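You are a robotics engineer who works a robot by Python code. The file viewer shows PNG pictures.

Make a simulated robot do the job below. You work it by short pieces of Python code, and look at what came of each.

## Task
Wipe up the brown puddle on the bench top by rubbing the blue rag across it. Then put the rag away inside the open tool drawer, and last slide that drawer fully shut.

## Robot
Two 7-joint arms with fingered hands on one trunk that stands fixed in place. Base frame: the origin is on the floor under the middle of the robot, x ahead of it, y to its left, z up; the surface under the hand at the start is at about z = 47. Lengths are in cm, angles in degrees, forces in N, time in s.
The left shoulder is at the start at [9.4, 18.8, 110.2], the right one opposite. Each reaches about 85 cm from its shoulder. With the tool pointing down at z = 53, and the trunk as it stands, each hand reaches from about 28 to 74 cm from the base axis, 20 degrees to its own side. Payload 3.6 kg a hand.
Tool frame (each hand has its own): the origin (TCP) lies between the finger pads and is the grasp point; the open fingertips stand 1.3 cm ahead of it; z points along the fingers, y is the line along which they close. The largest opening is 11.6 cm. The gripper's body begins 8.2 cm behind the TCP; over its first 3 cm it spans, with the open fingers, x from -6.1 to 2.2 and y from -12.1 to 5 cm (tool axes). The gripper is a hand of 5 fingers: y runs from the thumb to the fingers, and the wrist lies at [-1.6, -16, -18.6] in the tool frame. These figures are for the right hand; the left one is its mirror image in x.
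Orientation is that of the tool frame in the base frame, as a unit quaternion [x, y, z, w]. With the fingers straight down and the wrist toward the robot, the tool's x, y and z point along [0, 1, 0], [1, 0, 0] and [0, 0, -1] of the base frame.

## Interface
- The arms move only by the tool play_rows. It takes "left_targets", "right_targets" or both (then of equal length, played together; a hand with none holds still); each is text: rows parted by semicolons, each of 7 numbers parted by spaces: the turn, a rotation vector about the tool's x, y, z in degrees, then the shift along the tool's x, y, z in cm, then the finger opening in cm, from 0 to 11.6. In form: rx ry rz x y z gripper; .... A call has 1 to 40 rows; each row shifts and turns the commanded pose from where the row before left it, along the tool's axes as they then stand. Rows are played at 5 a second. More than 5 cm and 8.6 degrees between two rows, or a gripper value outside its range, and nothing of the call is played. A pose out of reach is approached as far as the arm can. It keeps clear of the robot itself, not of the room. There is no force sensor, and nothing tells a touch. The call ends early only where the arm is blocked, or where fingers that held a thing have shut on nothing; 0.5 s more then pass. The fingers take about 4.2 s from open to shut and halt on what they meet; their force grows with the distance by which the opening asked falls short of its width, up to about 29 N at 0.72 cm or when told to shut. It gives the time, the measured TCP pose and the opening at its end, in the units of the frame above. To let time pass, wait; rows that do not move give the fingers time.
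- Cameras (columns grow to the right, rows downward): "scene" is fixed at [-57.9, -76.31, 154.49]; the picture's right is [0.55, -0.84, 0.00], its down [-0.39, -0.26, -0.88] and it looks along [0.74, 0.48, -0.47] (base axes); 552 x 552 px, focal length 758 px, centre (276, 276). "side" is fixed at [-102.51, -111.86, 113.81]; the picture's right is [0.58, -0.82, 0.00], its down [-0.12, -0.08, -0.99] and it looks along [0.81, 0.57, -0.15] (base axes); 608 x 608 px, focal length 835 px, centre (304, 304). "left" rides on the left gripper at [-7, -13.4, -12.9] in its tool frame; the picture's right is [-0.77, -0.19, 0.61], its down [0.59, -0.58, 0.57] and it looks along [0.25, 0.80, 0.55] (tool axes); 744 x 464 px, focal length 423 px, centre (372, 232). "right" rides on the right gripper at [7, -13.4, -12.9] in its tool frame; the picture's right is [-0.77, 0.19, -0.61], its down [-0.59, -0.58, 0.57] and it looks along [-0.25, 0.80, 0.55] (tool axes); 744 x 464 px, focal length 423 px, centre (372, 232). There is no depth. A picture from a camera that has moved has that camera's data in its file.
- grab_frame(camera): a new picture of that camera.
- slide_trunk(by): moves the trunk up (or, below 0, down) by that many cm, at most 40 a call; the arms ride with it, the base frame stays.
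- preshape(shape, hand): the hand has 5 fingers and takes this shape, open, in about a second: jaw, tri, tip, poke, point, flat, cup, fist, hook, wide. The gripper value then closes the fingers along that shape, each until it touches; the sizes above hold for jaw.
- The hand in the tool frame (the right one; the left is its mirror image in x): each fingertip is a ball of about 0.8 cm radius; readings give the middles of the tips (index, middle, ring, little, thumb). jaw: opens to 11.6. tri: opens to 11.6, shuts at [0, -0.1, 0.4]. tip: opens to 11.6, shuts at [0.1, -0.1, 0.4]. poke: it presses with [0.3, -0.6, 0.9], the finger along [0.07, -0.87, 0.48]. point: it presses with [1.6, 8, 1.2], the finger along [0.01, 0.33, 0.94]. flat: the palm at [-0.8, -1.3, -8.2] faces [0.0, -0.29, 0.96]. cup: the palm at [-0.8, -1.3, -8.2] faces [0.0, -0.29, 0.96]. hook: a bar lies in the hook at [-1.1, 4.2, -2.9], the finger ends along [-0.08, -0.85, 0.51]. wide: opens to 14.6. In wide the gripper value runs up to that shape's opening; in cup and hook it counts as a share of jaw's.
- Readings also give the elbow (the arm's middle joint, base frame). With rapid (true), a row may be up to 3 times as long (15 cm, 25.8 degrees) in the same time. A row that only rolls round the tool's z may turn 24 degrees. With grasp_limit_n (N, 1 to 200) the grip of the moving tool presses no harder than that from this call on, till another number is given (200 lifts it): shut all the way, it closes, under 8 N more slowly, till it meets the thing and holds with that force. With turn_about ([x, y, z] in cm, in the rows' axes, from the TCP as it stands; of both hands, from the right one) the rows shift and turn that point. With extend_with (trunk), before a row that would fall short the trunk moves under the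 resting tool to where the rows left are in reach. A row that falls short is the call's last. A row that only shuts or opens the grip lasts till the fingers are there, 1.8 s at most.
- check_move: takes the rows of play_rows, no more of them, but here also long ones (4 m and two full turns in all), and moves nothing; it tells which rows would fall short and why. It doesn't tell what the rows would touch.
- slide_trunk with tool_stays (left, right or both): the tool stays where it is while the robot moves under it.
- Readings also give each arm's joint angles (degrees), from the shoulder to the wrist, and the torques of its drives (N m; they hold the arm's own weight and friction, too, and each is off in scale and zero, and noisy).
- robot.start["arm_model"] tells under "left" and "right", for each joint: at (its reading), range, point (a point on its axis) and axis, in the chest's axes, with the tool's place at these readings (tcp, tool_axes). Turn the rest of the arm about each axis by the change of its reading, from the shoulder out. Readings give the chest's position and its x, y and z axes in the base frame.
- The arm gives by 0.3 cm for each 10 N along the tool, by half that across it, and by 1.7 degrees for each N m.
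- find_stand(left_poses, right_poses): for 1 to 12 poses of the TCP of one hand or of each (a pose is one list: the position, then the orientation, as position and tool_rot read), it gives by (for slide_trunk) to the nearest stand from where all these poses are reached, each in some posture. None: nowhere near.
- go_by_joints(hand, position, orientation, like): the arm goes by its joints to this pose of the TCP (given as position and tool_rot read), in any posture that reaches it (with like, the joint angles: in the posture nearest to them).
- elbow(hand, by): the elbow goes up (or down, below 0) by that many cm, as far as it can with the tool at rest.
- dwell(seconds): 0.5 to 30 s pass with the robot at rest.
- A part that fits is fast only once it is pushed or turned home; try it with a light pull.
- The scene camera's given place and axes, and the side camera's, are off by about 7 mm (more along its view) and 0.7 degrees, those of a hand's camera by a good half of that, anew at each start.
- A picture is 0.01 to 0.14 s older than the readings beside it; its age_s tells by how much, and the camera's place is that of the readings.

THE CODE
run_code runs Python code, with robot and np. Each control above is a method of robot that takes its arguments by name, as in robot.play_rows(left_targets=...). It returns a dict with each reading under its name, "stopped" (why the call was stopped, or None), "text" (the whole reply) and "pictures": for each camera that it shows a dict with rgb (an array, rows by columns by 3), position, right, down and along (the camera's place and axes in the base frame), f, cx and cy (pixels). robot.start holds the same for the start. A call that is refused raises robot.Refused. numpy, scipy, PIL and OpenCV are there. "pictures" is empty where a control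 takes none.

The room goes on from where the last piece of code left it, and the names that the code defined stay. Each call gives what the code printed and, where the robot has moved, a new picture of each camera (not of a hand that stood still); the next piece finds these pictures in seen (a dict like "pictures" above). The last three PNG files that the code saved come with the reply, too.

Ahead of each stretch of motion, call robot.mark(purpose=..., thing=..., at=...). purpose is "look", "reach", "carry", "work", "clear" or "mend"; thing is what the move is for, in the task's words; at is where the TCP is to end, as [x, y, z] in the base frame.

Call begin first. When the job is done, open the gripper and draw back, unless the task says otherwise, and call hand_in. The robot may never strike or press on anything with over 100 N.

Request:
begin()

```text
The code runs in /workdir/runs/start0.
t: 0.0
left_position: [56.22, 11.96, 107.49]
left_tool_rot: [0.707, 0.708, 0.0, -0.001]
left_finger_gap: 11.59
left_shape: jaw
left_fingertips: [[-0.88, 6.64, 0.56], [0.95, 6.66, 0.5], [2.78, 6.58, -0.05], [4.43, 6.61, -1.99], [0.01, -6.72, 0.34]]
left_joint angles: [76.5, 47.5, -20.0, 119.9, 48.2, -115.2, 54.7]
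left_joint torques: [13.19, 5.05, 6.07, -0.9, -1.08, 0.79, 0.16]
left_elbow: [36.48, 34.17, 106.18]
right_position: [46.93, -28.94, 109.46]
right_tool_rot: [0.707, 0.707, 0.001, 0.001]
right_finger_gap: 11.58
right_shape: jaw
right_fingertips: [[0.91, 6.6, 0.45], [-0.96, 6.59, 0.45], [-2.74, 6.65, 0.0], [-4.39, 6.6, -1.98], [-0.01, -6.71, 0.4]]
right_joint angles: [14.8, 101.8, 31.4, 126.8, 86.6, -77.0, 47.6]
right_joint torques: [5.05, 14.19, 6.61, -2.83, -1.17, 0.95, -0.02]
right_elbow: [11.75, -49.54, 117.21]
trunk travel left (down, up): [-28.6, 47.6]
chest position: [5.27, -0.05, 109.44]
chest axes: [[0.9847, 0.0004, -0.1742], [-0.0004, 1.0, 0.0002], [0.1742, -0.0001, 0.9847]]
at 0 s; pictures: scene, right, left, side
```

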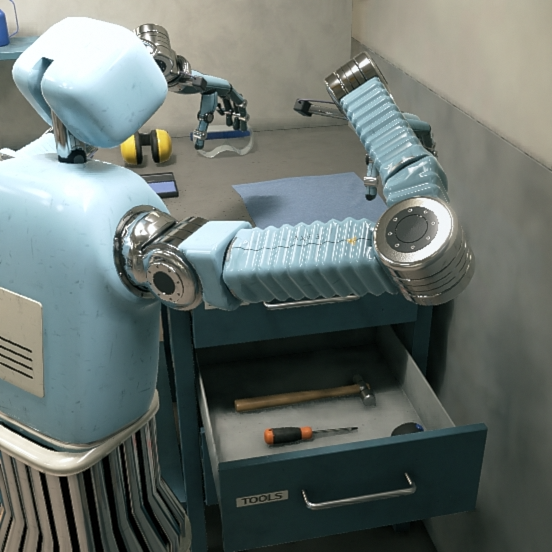

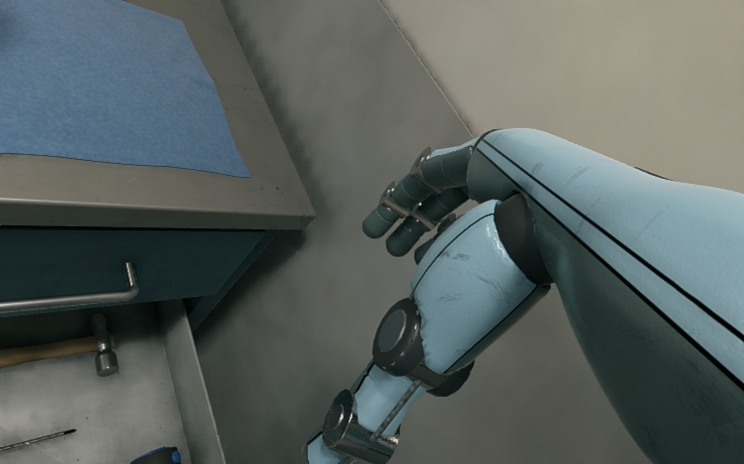

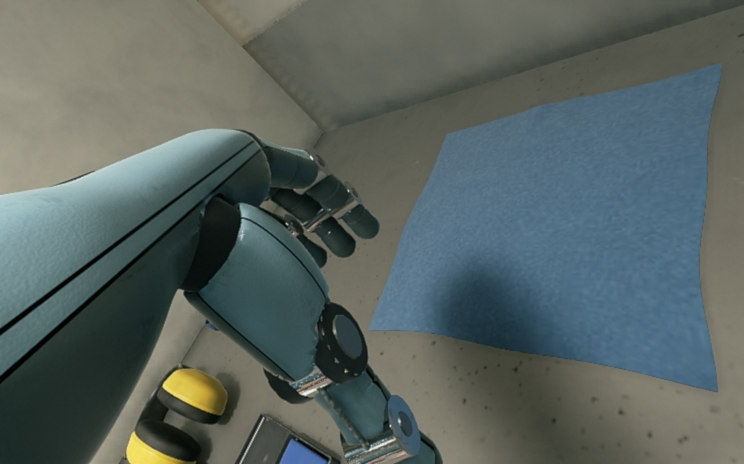

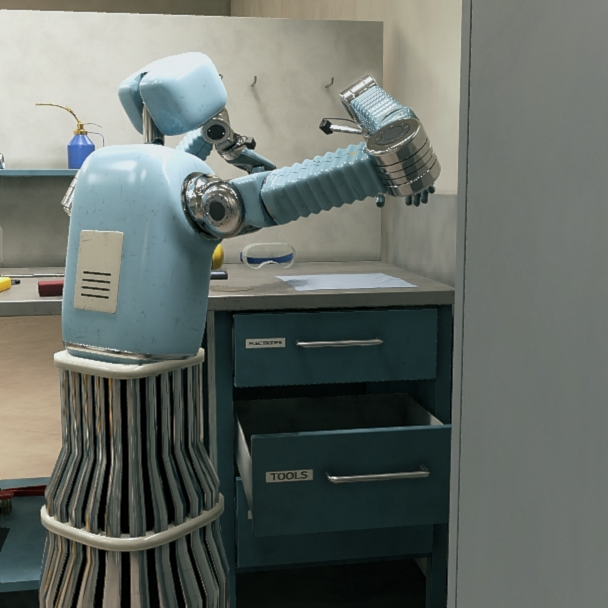

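```python
from PIL import Image
import json
S=robot.start
print(S.keys())
for k,p in S['pictures'].items():
    print(k,{a:(b if a!='rgb' else b.shape) for a,b in p.items()})
    Image.fromarray(p['rgb']).resize((p['rgb'].shape[1]*2,p['rgb'].shape[0]*2),Image.LANCZOS).save(f's_{k}.png')
print(S['arm_model'])
print([m for m in dir(robot) if not m.startswith('_')])
```

```text
dict_keys(['stopped', 'text', 't', 'left_position', 'left_tool_rot', 'left_finger_gap', 'left_shape', 'left_fingertips', 'left_joint angles', 'left_joint torques', 'left_elbow', 'right_position', 'right_tool_rot', 'right_finger_gap', 'right_shape', 'right_fingertips', 'right_joint angles', 'right_joint torques', 'right_elbow', 'trunk travel left (down, up)', 'chest position', 'chest axes', 'pictures', 'arm_model'])
scene {'position': array([-57.9 , -76.31, 154.49]), 'right': array([ 0.5495, -0.8355,  0.    ]), 'down': array([-0.3949, -0.2597, -0.8813]), 'along': array([ 0.7363,  0.4842, -0.4726]), 'f': 758.3, 'cx': 276.0, 'cy': 276.0, 'age_s': 0.036, 'rgb': (552, 552, 3)}
right {'position': array([ 33.66, -21.81, 122.46]), 'right': array([ 0.1873, -0.7697,  0.6102]), 'down': array([-0.5769, -0.589 , -0.5659]), 'along': array([ 0.795 , -0.2461, -0.5543]), 'f': 423.4, 'cx': 372.0, 'cy': 232.0, 'age_s': 0.052, 'rgb': (464, 744, 3)}
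left {'position': array([ 42.96,   4.8 , 120.28]), 'right': array([-0.1862, -0.7704, -0.6098]), 'down': array([-0.5787,  0.5876, -0.5656]), 'along': array([ 0.794 ,  0.2476, -0.5552]), 'f': 423.4, 'cx': 372.0, 'cy': 232.0, 'age_s': 0.027, 'rgb': (464, 744, 3)}
side {'position': array([-102.51, -111.86,  113.81]), 'right': array([ 0.5759, -0.8176,  0.    ]), 'down': array([-0.1194, -0.0841, -0.9893]), 'along': array([ 0.8088,  0.5697, -0.146 ]), 'f': 835.2, 'cx': 304.0, 'cy': 304.0, 'age_s': 0.053, 'rgb': (608, 608, 3)}
{'left': {'at': [76.48, 47.53, -20.0, 119.89, 48.22, -115.17, 54.71], 'range': [[-66.0, 170.0], [-23.0, 147.0], [-147.0, 147.0], [2.0, 144.0], [-164.0, 164.0], [-115.0, 115.0], [-172.0, 172.0]], 'point': [[1.96, 12.47, 0.01], [3.91, 18.82, 1.48], [11.77, 23.9, 1.07], [31.23, 34.16, 2.31], [33.15, 27.95, 9.45], [31.54, 13.49, 22.56], [36.2, 13.49, 19.65]], 'axis': [[0.0001, -0.9554, -0.2954], [0.2334, -0.2872, 0.929], [-0.8392, -0.5421, 0.0432], [0.3818, -0.6439, -0.6631], [0.0824, 0.7383, -0.6694], [-0.4321, -0.5789, -0.6916], [-0.8479, -0.0006, 0.5302]], 'slides': [False, False, False, False, False, False, False], 'tcp': [50.54, 11.88, 6.99], 'tool_axes': [[-0.0012, 1.0, -0.0009], [0.9849, 0.0014, 0.1733], [0.1733, -0.0007, -0.9849]]}, 'right': {'at': [14.84, 101.81, 31.42, 126.85, 86.64, -76.95, 47.61], 'range': [[-66.0, 170.0], [-23.0, 147.0], [-147.0, 147.0], [2.0, 144.0], [-164.0, 164.0], [-115.0, 115.0], [-172.0, 172.0]], 'point': [[1.96, -12.44, 0.01], [2.47, -19.22, 0.07], [2.7, -28.38, 2.02], [5.24, -49.25, 8.61], [11.47, -44.61, 14.36], [22.03, -30.52, 22.93], [26.7, -30.52, 20.02]], 'axis': [[-0.0001, -0.9553, 0.2957], [-0.9666, -0.0757, -0.245], [0.0239, -0.9779, 0.2079], [-0.7217, 0.127, 0.6804], [0.5392, 0.7195, 0.4376], [0.3909, -0.6741, 0.6267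], [0.8484, -0.0001, -0.5293]], 'slides': [False, False, False, False, False, False, False], 'tcp': [41.05, -28.9, 7.37], 'tool_axes': [[0.0, 1.0, -0.0001], [0.9847, 0.0, 0.1744], [0.1744, -0.0001, -0.9847]]}}
['Refused', 'start']
at 0 s; pictures: s_right.png, s_left.png, s_side.png
```

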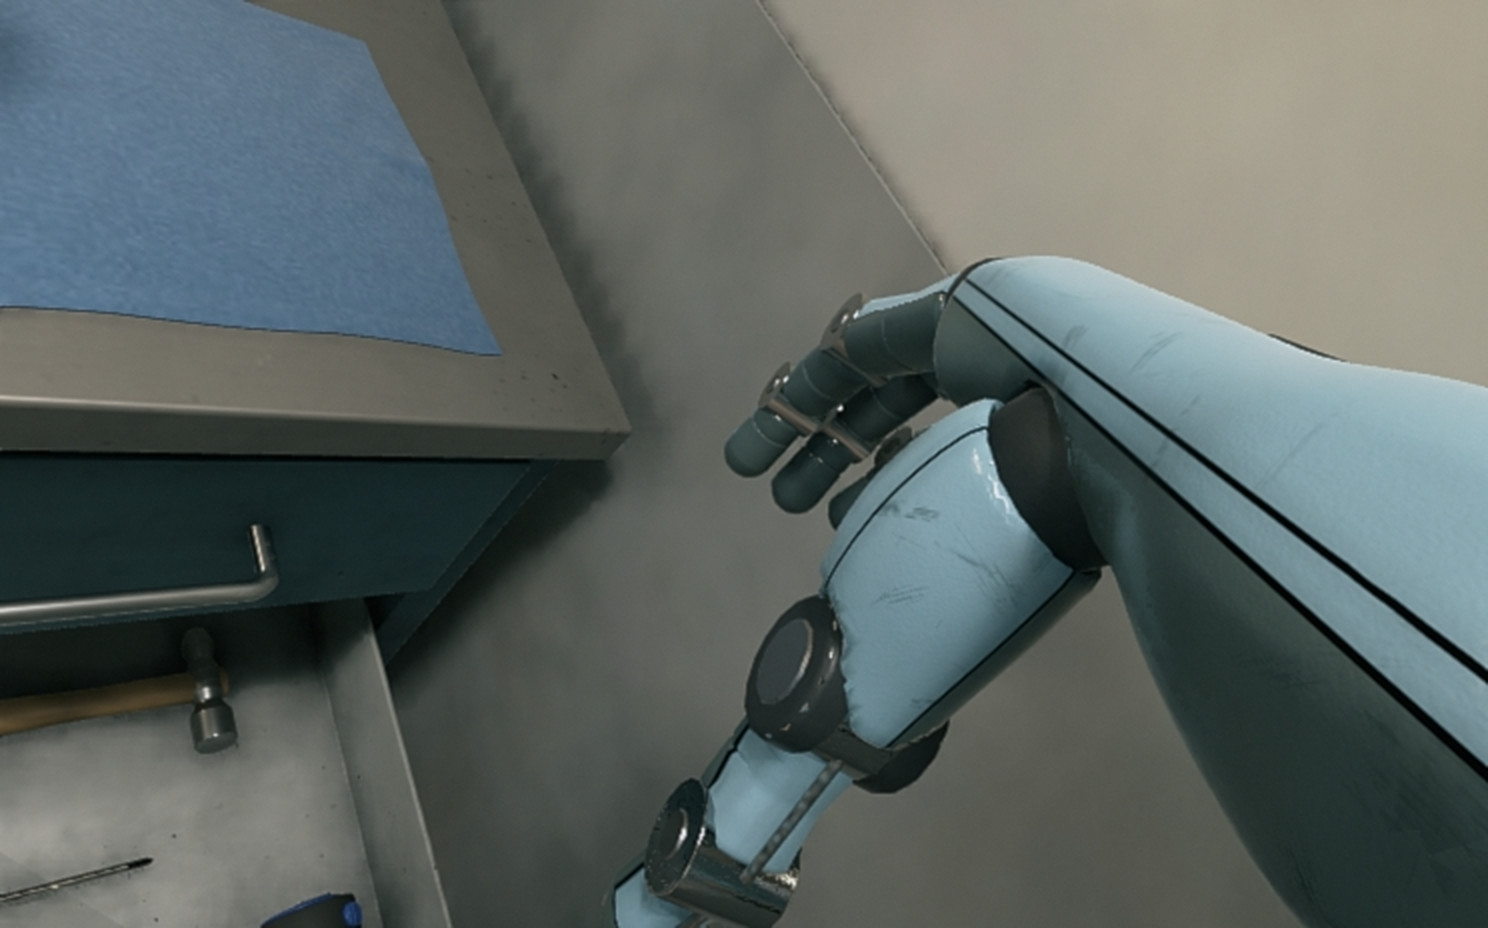

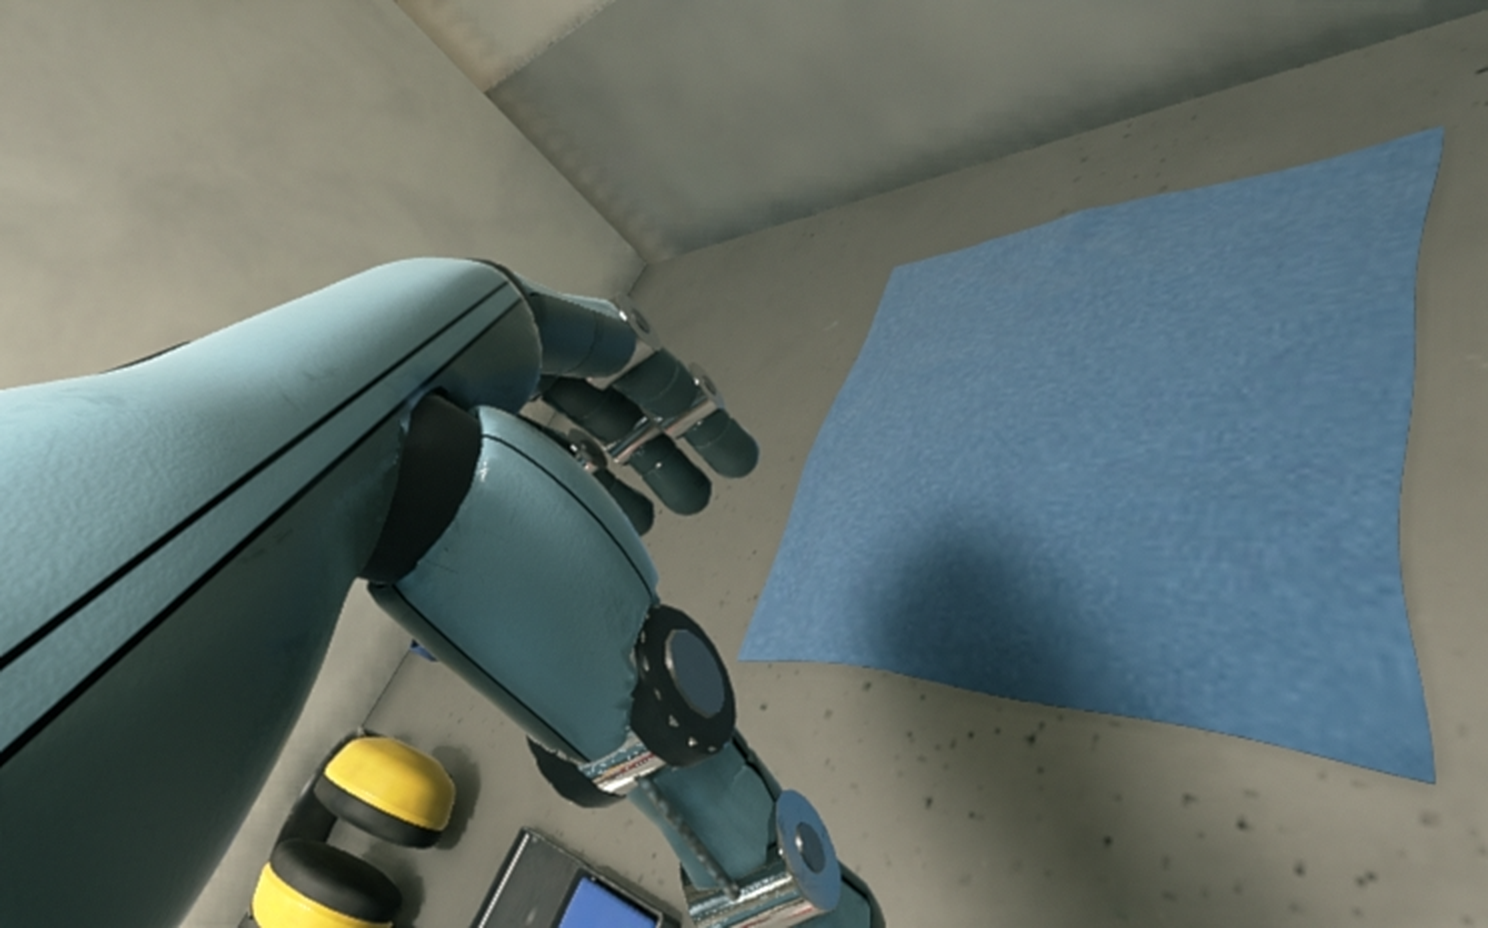

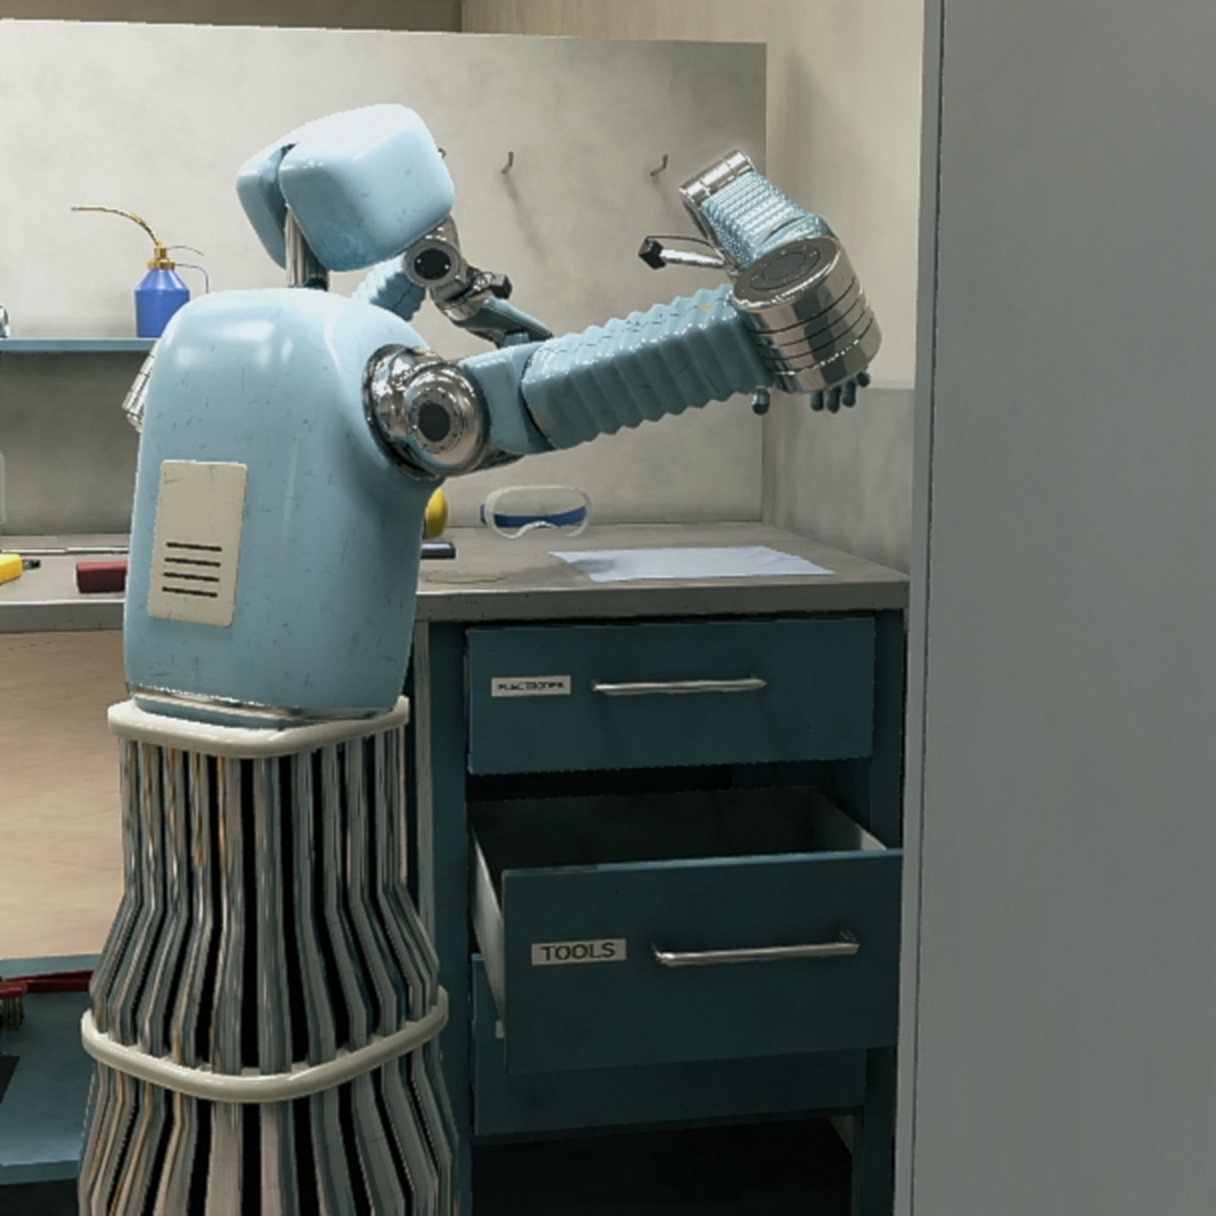

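```python
P0=S['pictures']
def crop(p,box,sc,name,grid=True,gain=None):
    from PIL import ImageDraw
    a=p['rgb'] if isinstance(p,dict) else p
    x0,y0,x1,y1=box
    im=Image.fromarray(a).crop(box)
    if gain:
        b=np.asarray(im).astype(float); lo,hi=np.percentile(b,gain); im=Image.fromarray(np.clip((b-lo)/(hi-lo)*255,0,255).astype(np.uint8))
    im=im.resize(((x1-x0)*sc,(y1-y0)*sc),Image.BICUBIC)
    if grid:
        d=ImageDraw.Draw(im); st=20 if sc>=4 else 50
        for x in range((x0//st+1)*st,x1,st):
            d.line([((x-x0)*sc,0),((x-x0)*sc,8)],fill=(255,255,0)); d.text(((x-x0)*sc+2,8),str(x),fill=(255,255,0))
        for y in range((y0//st+1)*st,y1,st):
            d.line([(0,(y-y0)*sc),(8,(y-y0)*sc)],fill=(255,255,0)); d.text((10,(y-y0)*sc-4),str(y),fill=(255,255,0))
    im.save(name)
crop(P0['side'],(190,230,470,330),5,'a.png')
crop(P0['scene'],(100,100,400,260),5,'b.png')
crop(P0['scene'],(170,280,510,552),4,'c.png')
```

```text
at 0 s; pictures: a.png, b.png, c.png
```

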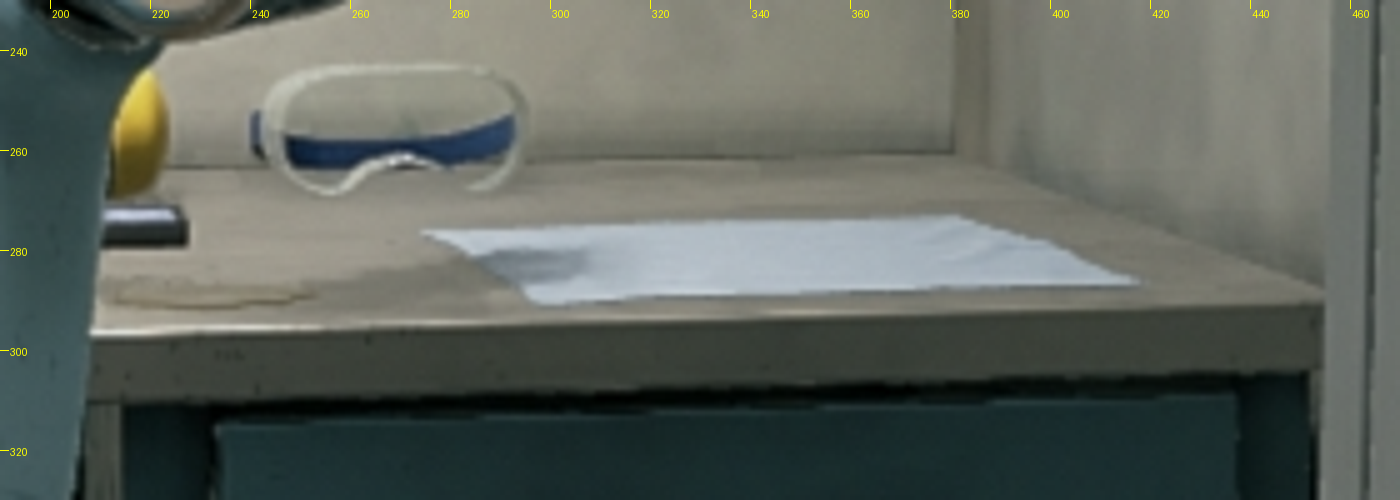

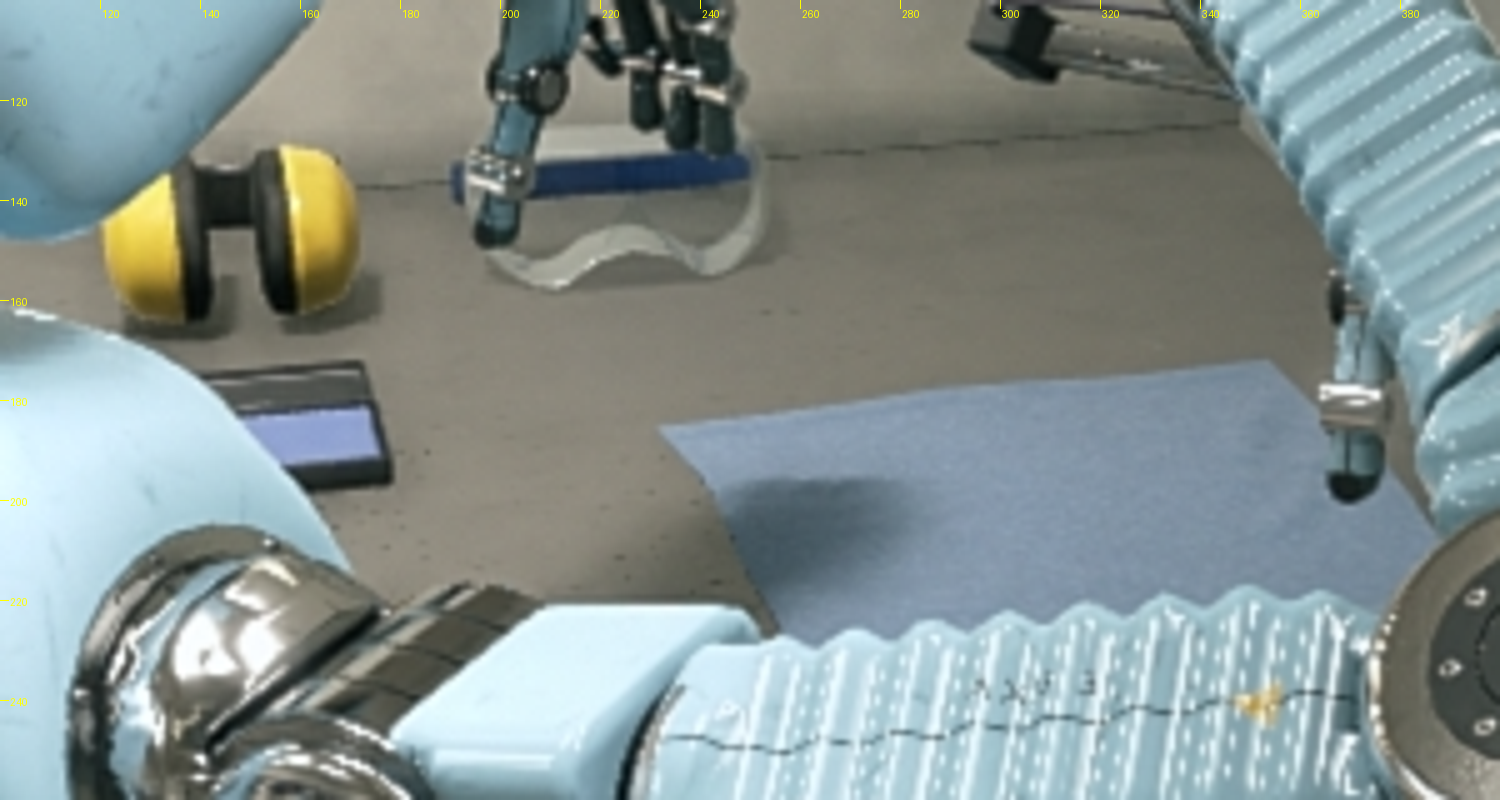

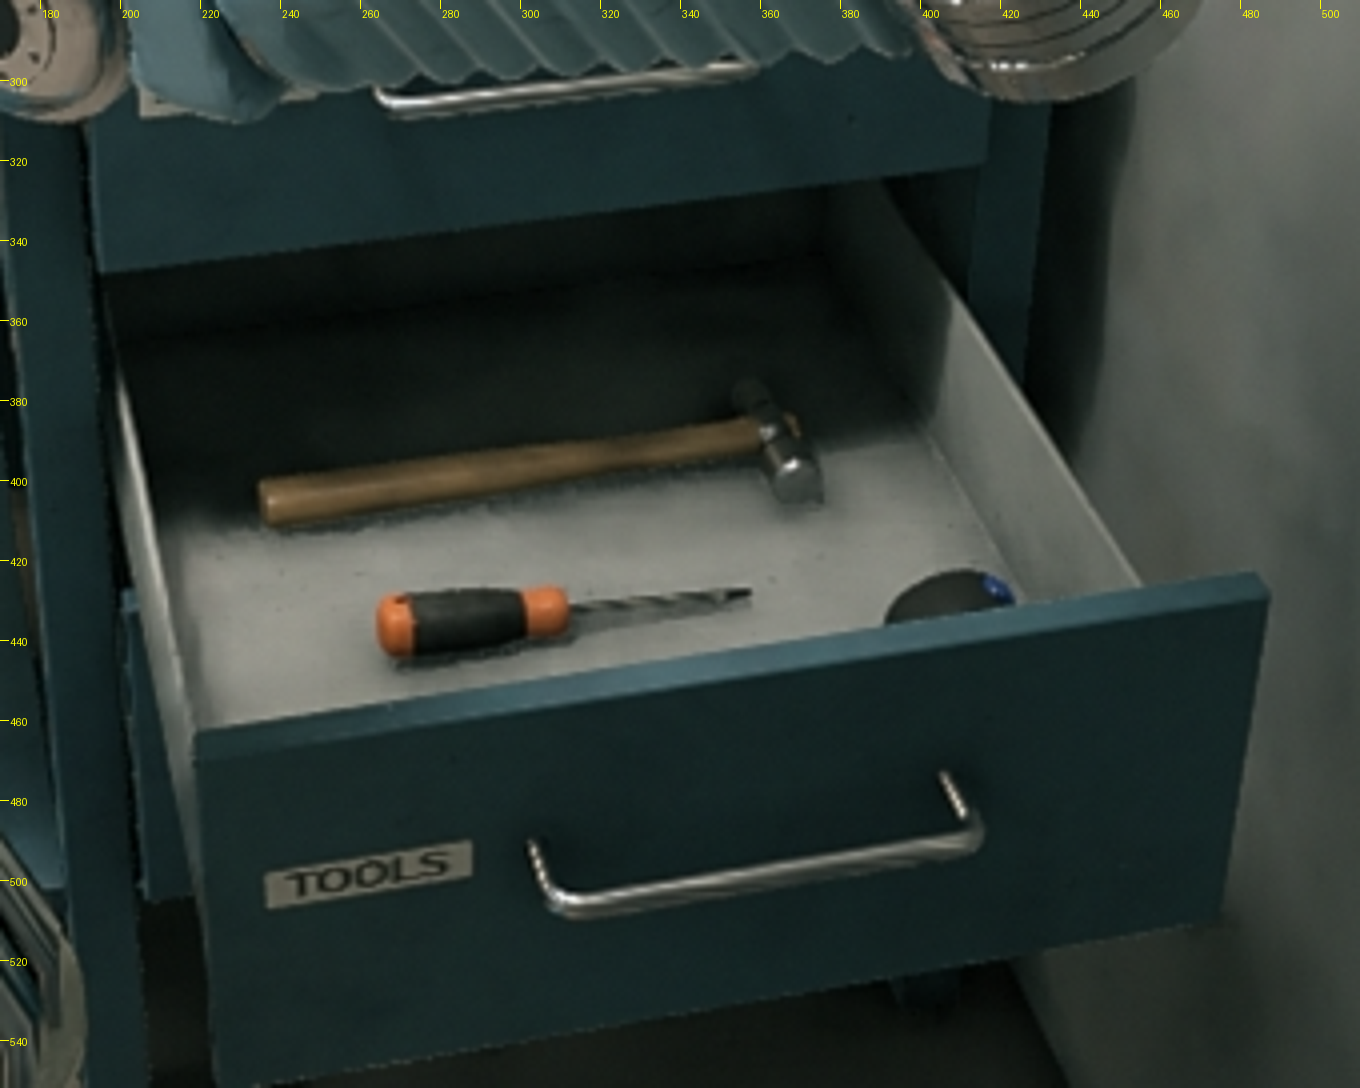

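```python
def ray(p,uv):
    d=p['along']+p['right']*(uv[0]-p['cx'])/p['f']+p['down']*(uv[1]-p['cy'])/p['f']
    return np.array(p['position'],float),d/np.linalg.norm(d)
def proj(p,X):
    v=np.array(X,float)-p['position']; z=v@p['along']
    return np.array([p['cx']+p['f']*(v@p['right'])/z,p['cy']+p['f']*(v@p['down'])/z]).T
def tri(obs):
    A=np.zeros((3,3));b=np.zeros(3)
    for p,uv in obs:
        o,d=ray(p,uv);M=np.eye(3)-np.outer(d,d);A+=M;b+=M@o
    X=np.linalg.solve(A,b)
    return X,[np.round(proj(p,X)-uv,1).tolist() for p,uv in obs]
def onz(p,uv,z):
    o,d=ray(p,uv);return o+d*(z-o[2])/d[2]
np.set_printoptions(precision=2,suppress=True)
sc,sd,L,R=P0['scene'],P0['side'],P0['left'],P0['right']
pts={'A':[(sc,(231.7,185.2)),(sd,(274,276)),(L,(369.5,330))],
'B':[(sc,(353.8,172)),(sd,(382,273)),(L,(447,134)),(R,(183,21))],
'C':[(sd,(418.5,286.6)),(L,(721.5,63.5)),(R,(251,177.5))],
'D':[(sd,(297,291)),(L,(717.5,391.5))],
'B lr':[(L,(447,134)),(R,(183,21))],
'C lr':[(L,(721.5,63.5)),(R,(251,177.5))],
'backcorner':[(sc,(347.5,124.3)),(sd,(381,260.5)),(L,(323.5,132.5))],
'drawerTL':[(sc,(219,469.5)),(sd,(252.5,437))],
'drawerBL':[(sc,(224,552)),(sd,(254,537))],
'handleL':[(sc,(303,490.5)),(sd,(327.5,473))],
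'handleR':[(sc,(405.5,473.5)),(sd,(422,467))],
'hammerface':[(sc,(369,400)),(R,(107,370))],
'sdtip':[(sc,(357.5,428)),(R,(76,430))],
'topdrBR':[(sc,(416,321)),(sd,(436,378)),(R,(216,295))],
'topdrBL':[(sc,(195,348)),(sd,(234.5,387))],
}
for k,o in pts.items(): print(k,*tri(o))
```

```text
A [73.87 22.6  89.15] [[0.2, 3.9], [-1.3, -1.9], [-2.0, -4.8]]
B [97.15  3.04 88.7 ] [[0.2, 5.5], [-1.8, -0.4], [-0.9, -4.3], [2.1, -4.9]]
C [ 76.45 -19.26  88.32] [[-1.0, 1.0], [1.3, -1.9], [1.4, -1.1]]
D [53.83  0.56 88.37] [[-1.1, 0.3], [0.9, -4.4]]
B lr [97.82  3.28 87.56] [[0.3, 0.5], [0.4, -0.4]]
C lr [ 76.53 -19.21  88.06] [[0.3, 0.5], [0.4, -0.3]]
backcorner [131.83  23.31  88.46] [[1.3, 4.3], [-1.5, -0.6], [-3.5, -3.4]]
drawerTL [ 18.12 -14.82  65.26] [[0.1, 0.0], [-0.0, -0.0]]
drawerBL [ 18.86 -14.43  44.71] [[-0.2, 0.1], [0.2, -0.0]]
handleL [ 29.18 -24.79  56.89] [[-0.1, 0.0], [0.1, -0.0]]
handleR [ 43.34 -38.19  56.76] [[0.1, 0.0], [-0.0, -0.0]]
hammerface [ 64.88 -19.44  51.73] [[-2.1, 0.4], [3.8, -0.4]]
sdtip [ 56.69 -21.15  50.38] [[-1.6, 0.2], [3.2, -0.4]]
topdrBR [ 75.03 -25.07  67.66] [[0.0, 4.7], [-1.2, -2.3], [2.8, -3.1]]
topdrBL [43.74 10.93 66.12] [[-0.3, 0.0], [0.3, -0.0]]
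at 0 s; pictures: none, as the robot has not moved
```

```python
def avg(cam,n=6):
    ps=[robot.grab_frame(camera=cam)['pictures'][cam] for i in range(n)]
    p=dict(ps[-1]); p['rgb']=np.mean([q['rgb'] for q in ps],0).round().astype(np.uint8); return p
A0={c:avg(c) for c in ['scene','side','left','right']}
for n_,uv in {'pudL':(210,289),'pudR':(253,288.5),'pudF':(230,291.7),'pudB':(228,285),'edge1':(215,296.7),'edge2':(450,290.5),'box':(227.5,279)}.items():
    print(n_,onz(sd,uv,88.2))
for n_,uv in {'boxFR':(178.5,197),'boxBR':(173,176),'ear':(160,163),'gog':(211,158),'gog2':(243,155)}.items(): print(n_,onz(sc,uv,89))
for n_,uv in {'e1':(0,200),'e2':(315.5,216.5),'e3':(220,0)}.items(): print(n_,onz(R,uv,88))
for n_,uv in {'box':(262,415),'box2':(335,461),'ear':(215,423)}.items(): print(n_,onz(L,uv,90))
crop(A0['side'],(200,265,310,305),12,'a.png',gain=(5,99))
crop(A0['side'],(215,295,470,580),4,'b.png',gain=(0,99))
crop(A0['right'],(330,130,480,280),6,'c.png')
```

```text
pudL [46.5 20.6 88.2]
pudR [53.16 12.78 88.2 ]
pudF [45.49 13.51 88.2 ]
pudB [54.91 22.11 88.2 ]
edge1 [37.05 10.74 88.2 ]
edge2 [ 77.02 -27.52  88.2 ]
box [64.64 30.53 88.2 ]
boxFR [63.66 30.09 89.  ]
boxBR [73.26 39.82 89.  ]
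ear [78.56 48.56 89.  ]
gog [88.65 40.09 89.  ]
gog2 [95.07 34.56 89.  ]
e1 [55.83 -6.2  88.  ]
e2 [ 77.99 -28.64  88.  ]
e3 [111.31   4.44  88.  ]
box [70.93 37.94 90.  ]
box2 [61.6  28.52 90.  ]
ear [74.16 46.18 90.  ]
at 0 s; pictures: a.png, b.png, c.png
```

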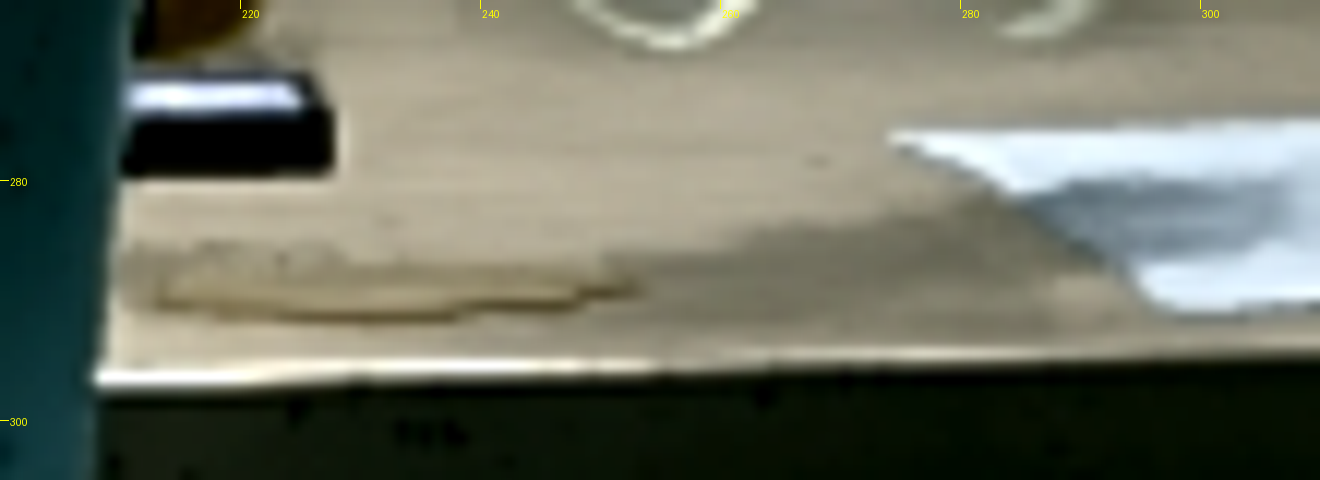

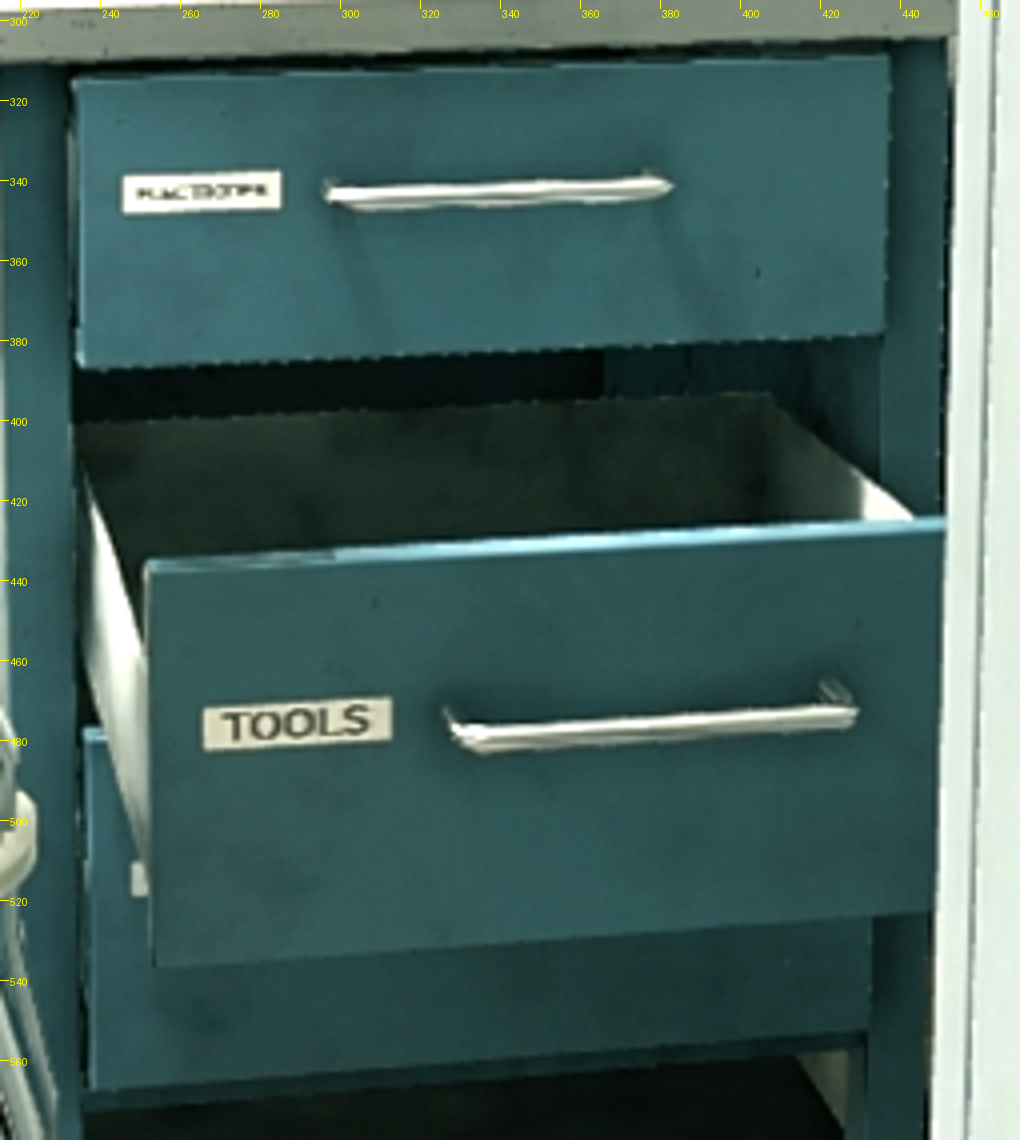

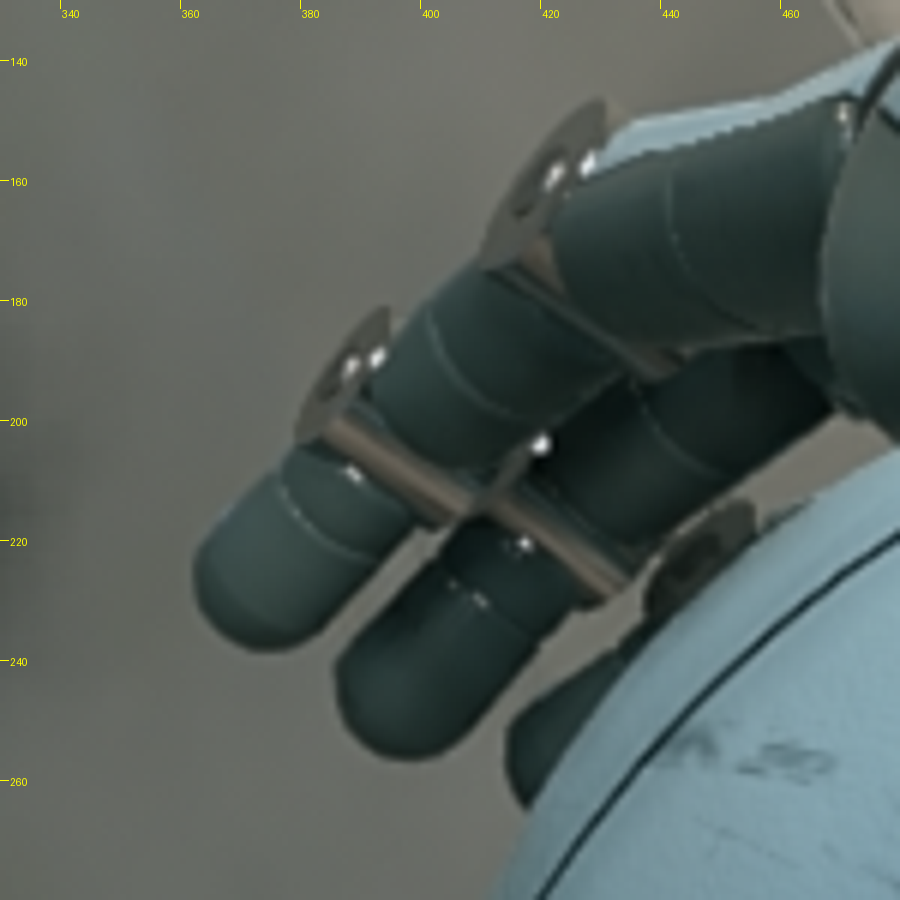

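```python
from scipy.spatial.transform import Rotation as Rot
from PIL import ImageDraw
def tips(S,h):
    return np.array(S[h+'_position'])+Rot.from_quat(S[h+'_tool_rot']).apply(np.array(S[h+'_fingertips']))
def sheet(items,name,half=12,sc=12,cols=5):
    W=2*half*sc; rows=(len(items)+cols-1)//cols
    out=Image.new('RGB',(cols*W,rows*W))
    for i,(lab,p,uv) in enumerate(items):
        x0,y0=int(round(uv[0]))-half,int(round(uv[1]))-half
        b=np.asarray(Image.fromarray(p['rgb']).crop((x0,y0,x0+2*half,y0+2*half))).astype(float)
        lo,hi=b.min(),np.percentile(b,99.5); b=np.clip((b-lo)/(hi-lo+1e-6),0,1)*255
        im=Image.fromarray(b.astype(np.uint8)).resize((W,W),Image.BICUBIC); d=ImageDraw.Draw(im)
        cx,cy=(uv[0]-x0)*sc,(uv[1]-y0)*sc
        d.line([(cx-6,cy),(cx+6,cy)],fill=(255,0,0)); d.line([(cx,cy-6),(cx,cy+6)],fill=(255,0,0))
        d.text((3,3),f'{lab} {uv[0]:.1f},{uv[1]:.1f}',fill=(255,255,0)); d.rectangle([0,0,W-1,W-1],outline=(0,0,0))
        out.paste(im,((i%cols)*W,(i//cols)*W))
    out.save(name)
TL,TR=tips(S,'left'),tips(S,'right')
it=[]
for c,T,idx,h in [('scene',TL,[0,1,2,4],'L'),('scene',TR,[4],'R'),('side',TR,[0,1,2,3,4],'R')]:
    for i in idx: it.append((f'{c} {h}{i}',A0[c],proj(A0[c],T[i])))
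sheet(it,'a.png')
it=[]
for c,T in [('left',TL),('right',TR)]:
    for i in [0,1,2]: it.append((f'{c} {i}',A0[c],proj(A0[c],T[i])))
sheet(it,'b.png',half=20,sc=10,cols=3)
nm={id(sc):'scene',id(sd):'side',id(L):'left',id(R):'right'}
it=[]
for k in ['A','B','C','D','backcorner','sdtip','topdrBR']:
    for p,uv in pts[k]: it.append((k+' '+nm[id(p)],A0[nm[id(p)]],uv))
sheet(it,'c.png')
```

```text
at 0 s; pictures: a.png, b.png, c.png
```

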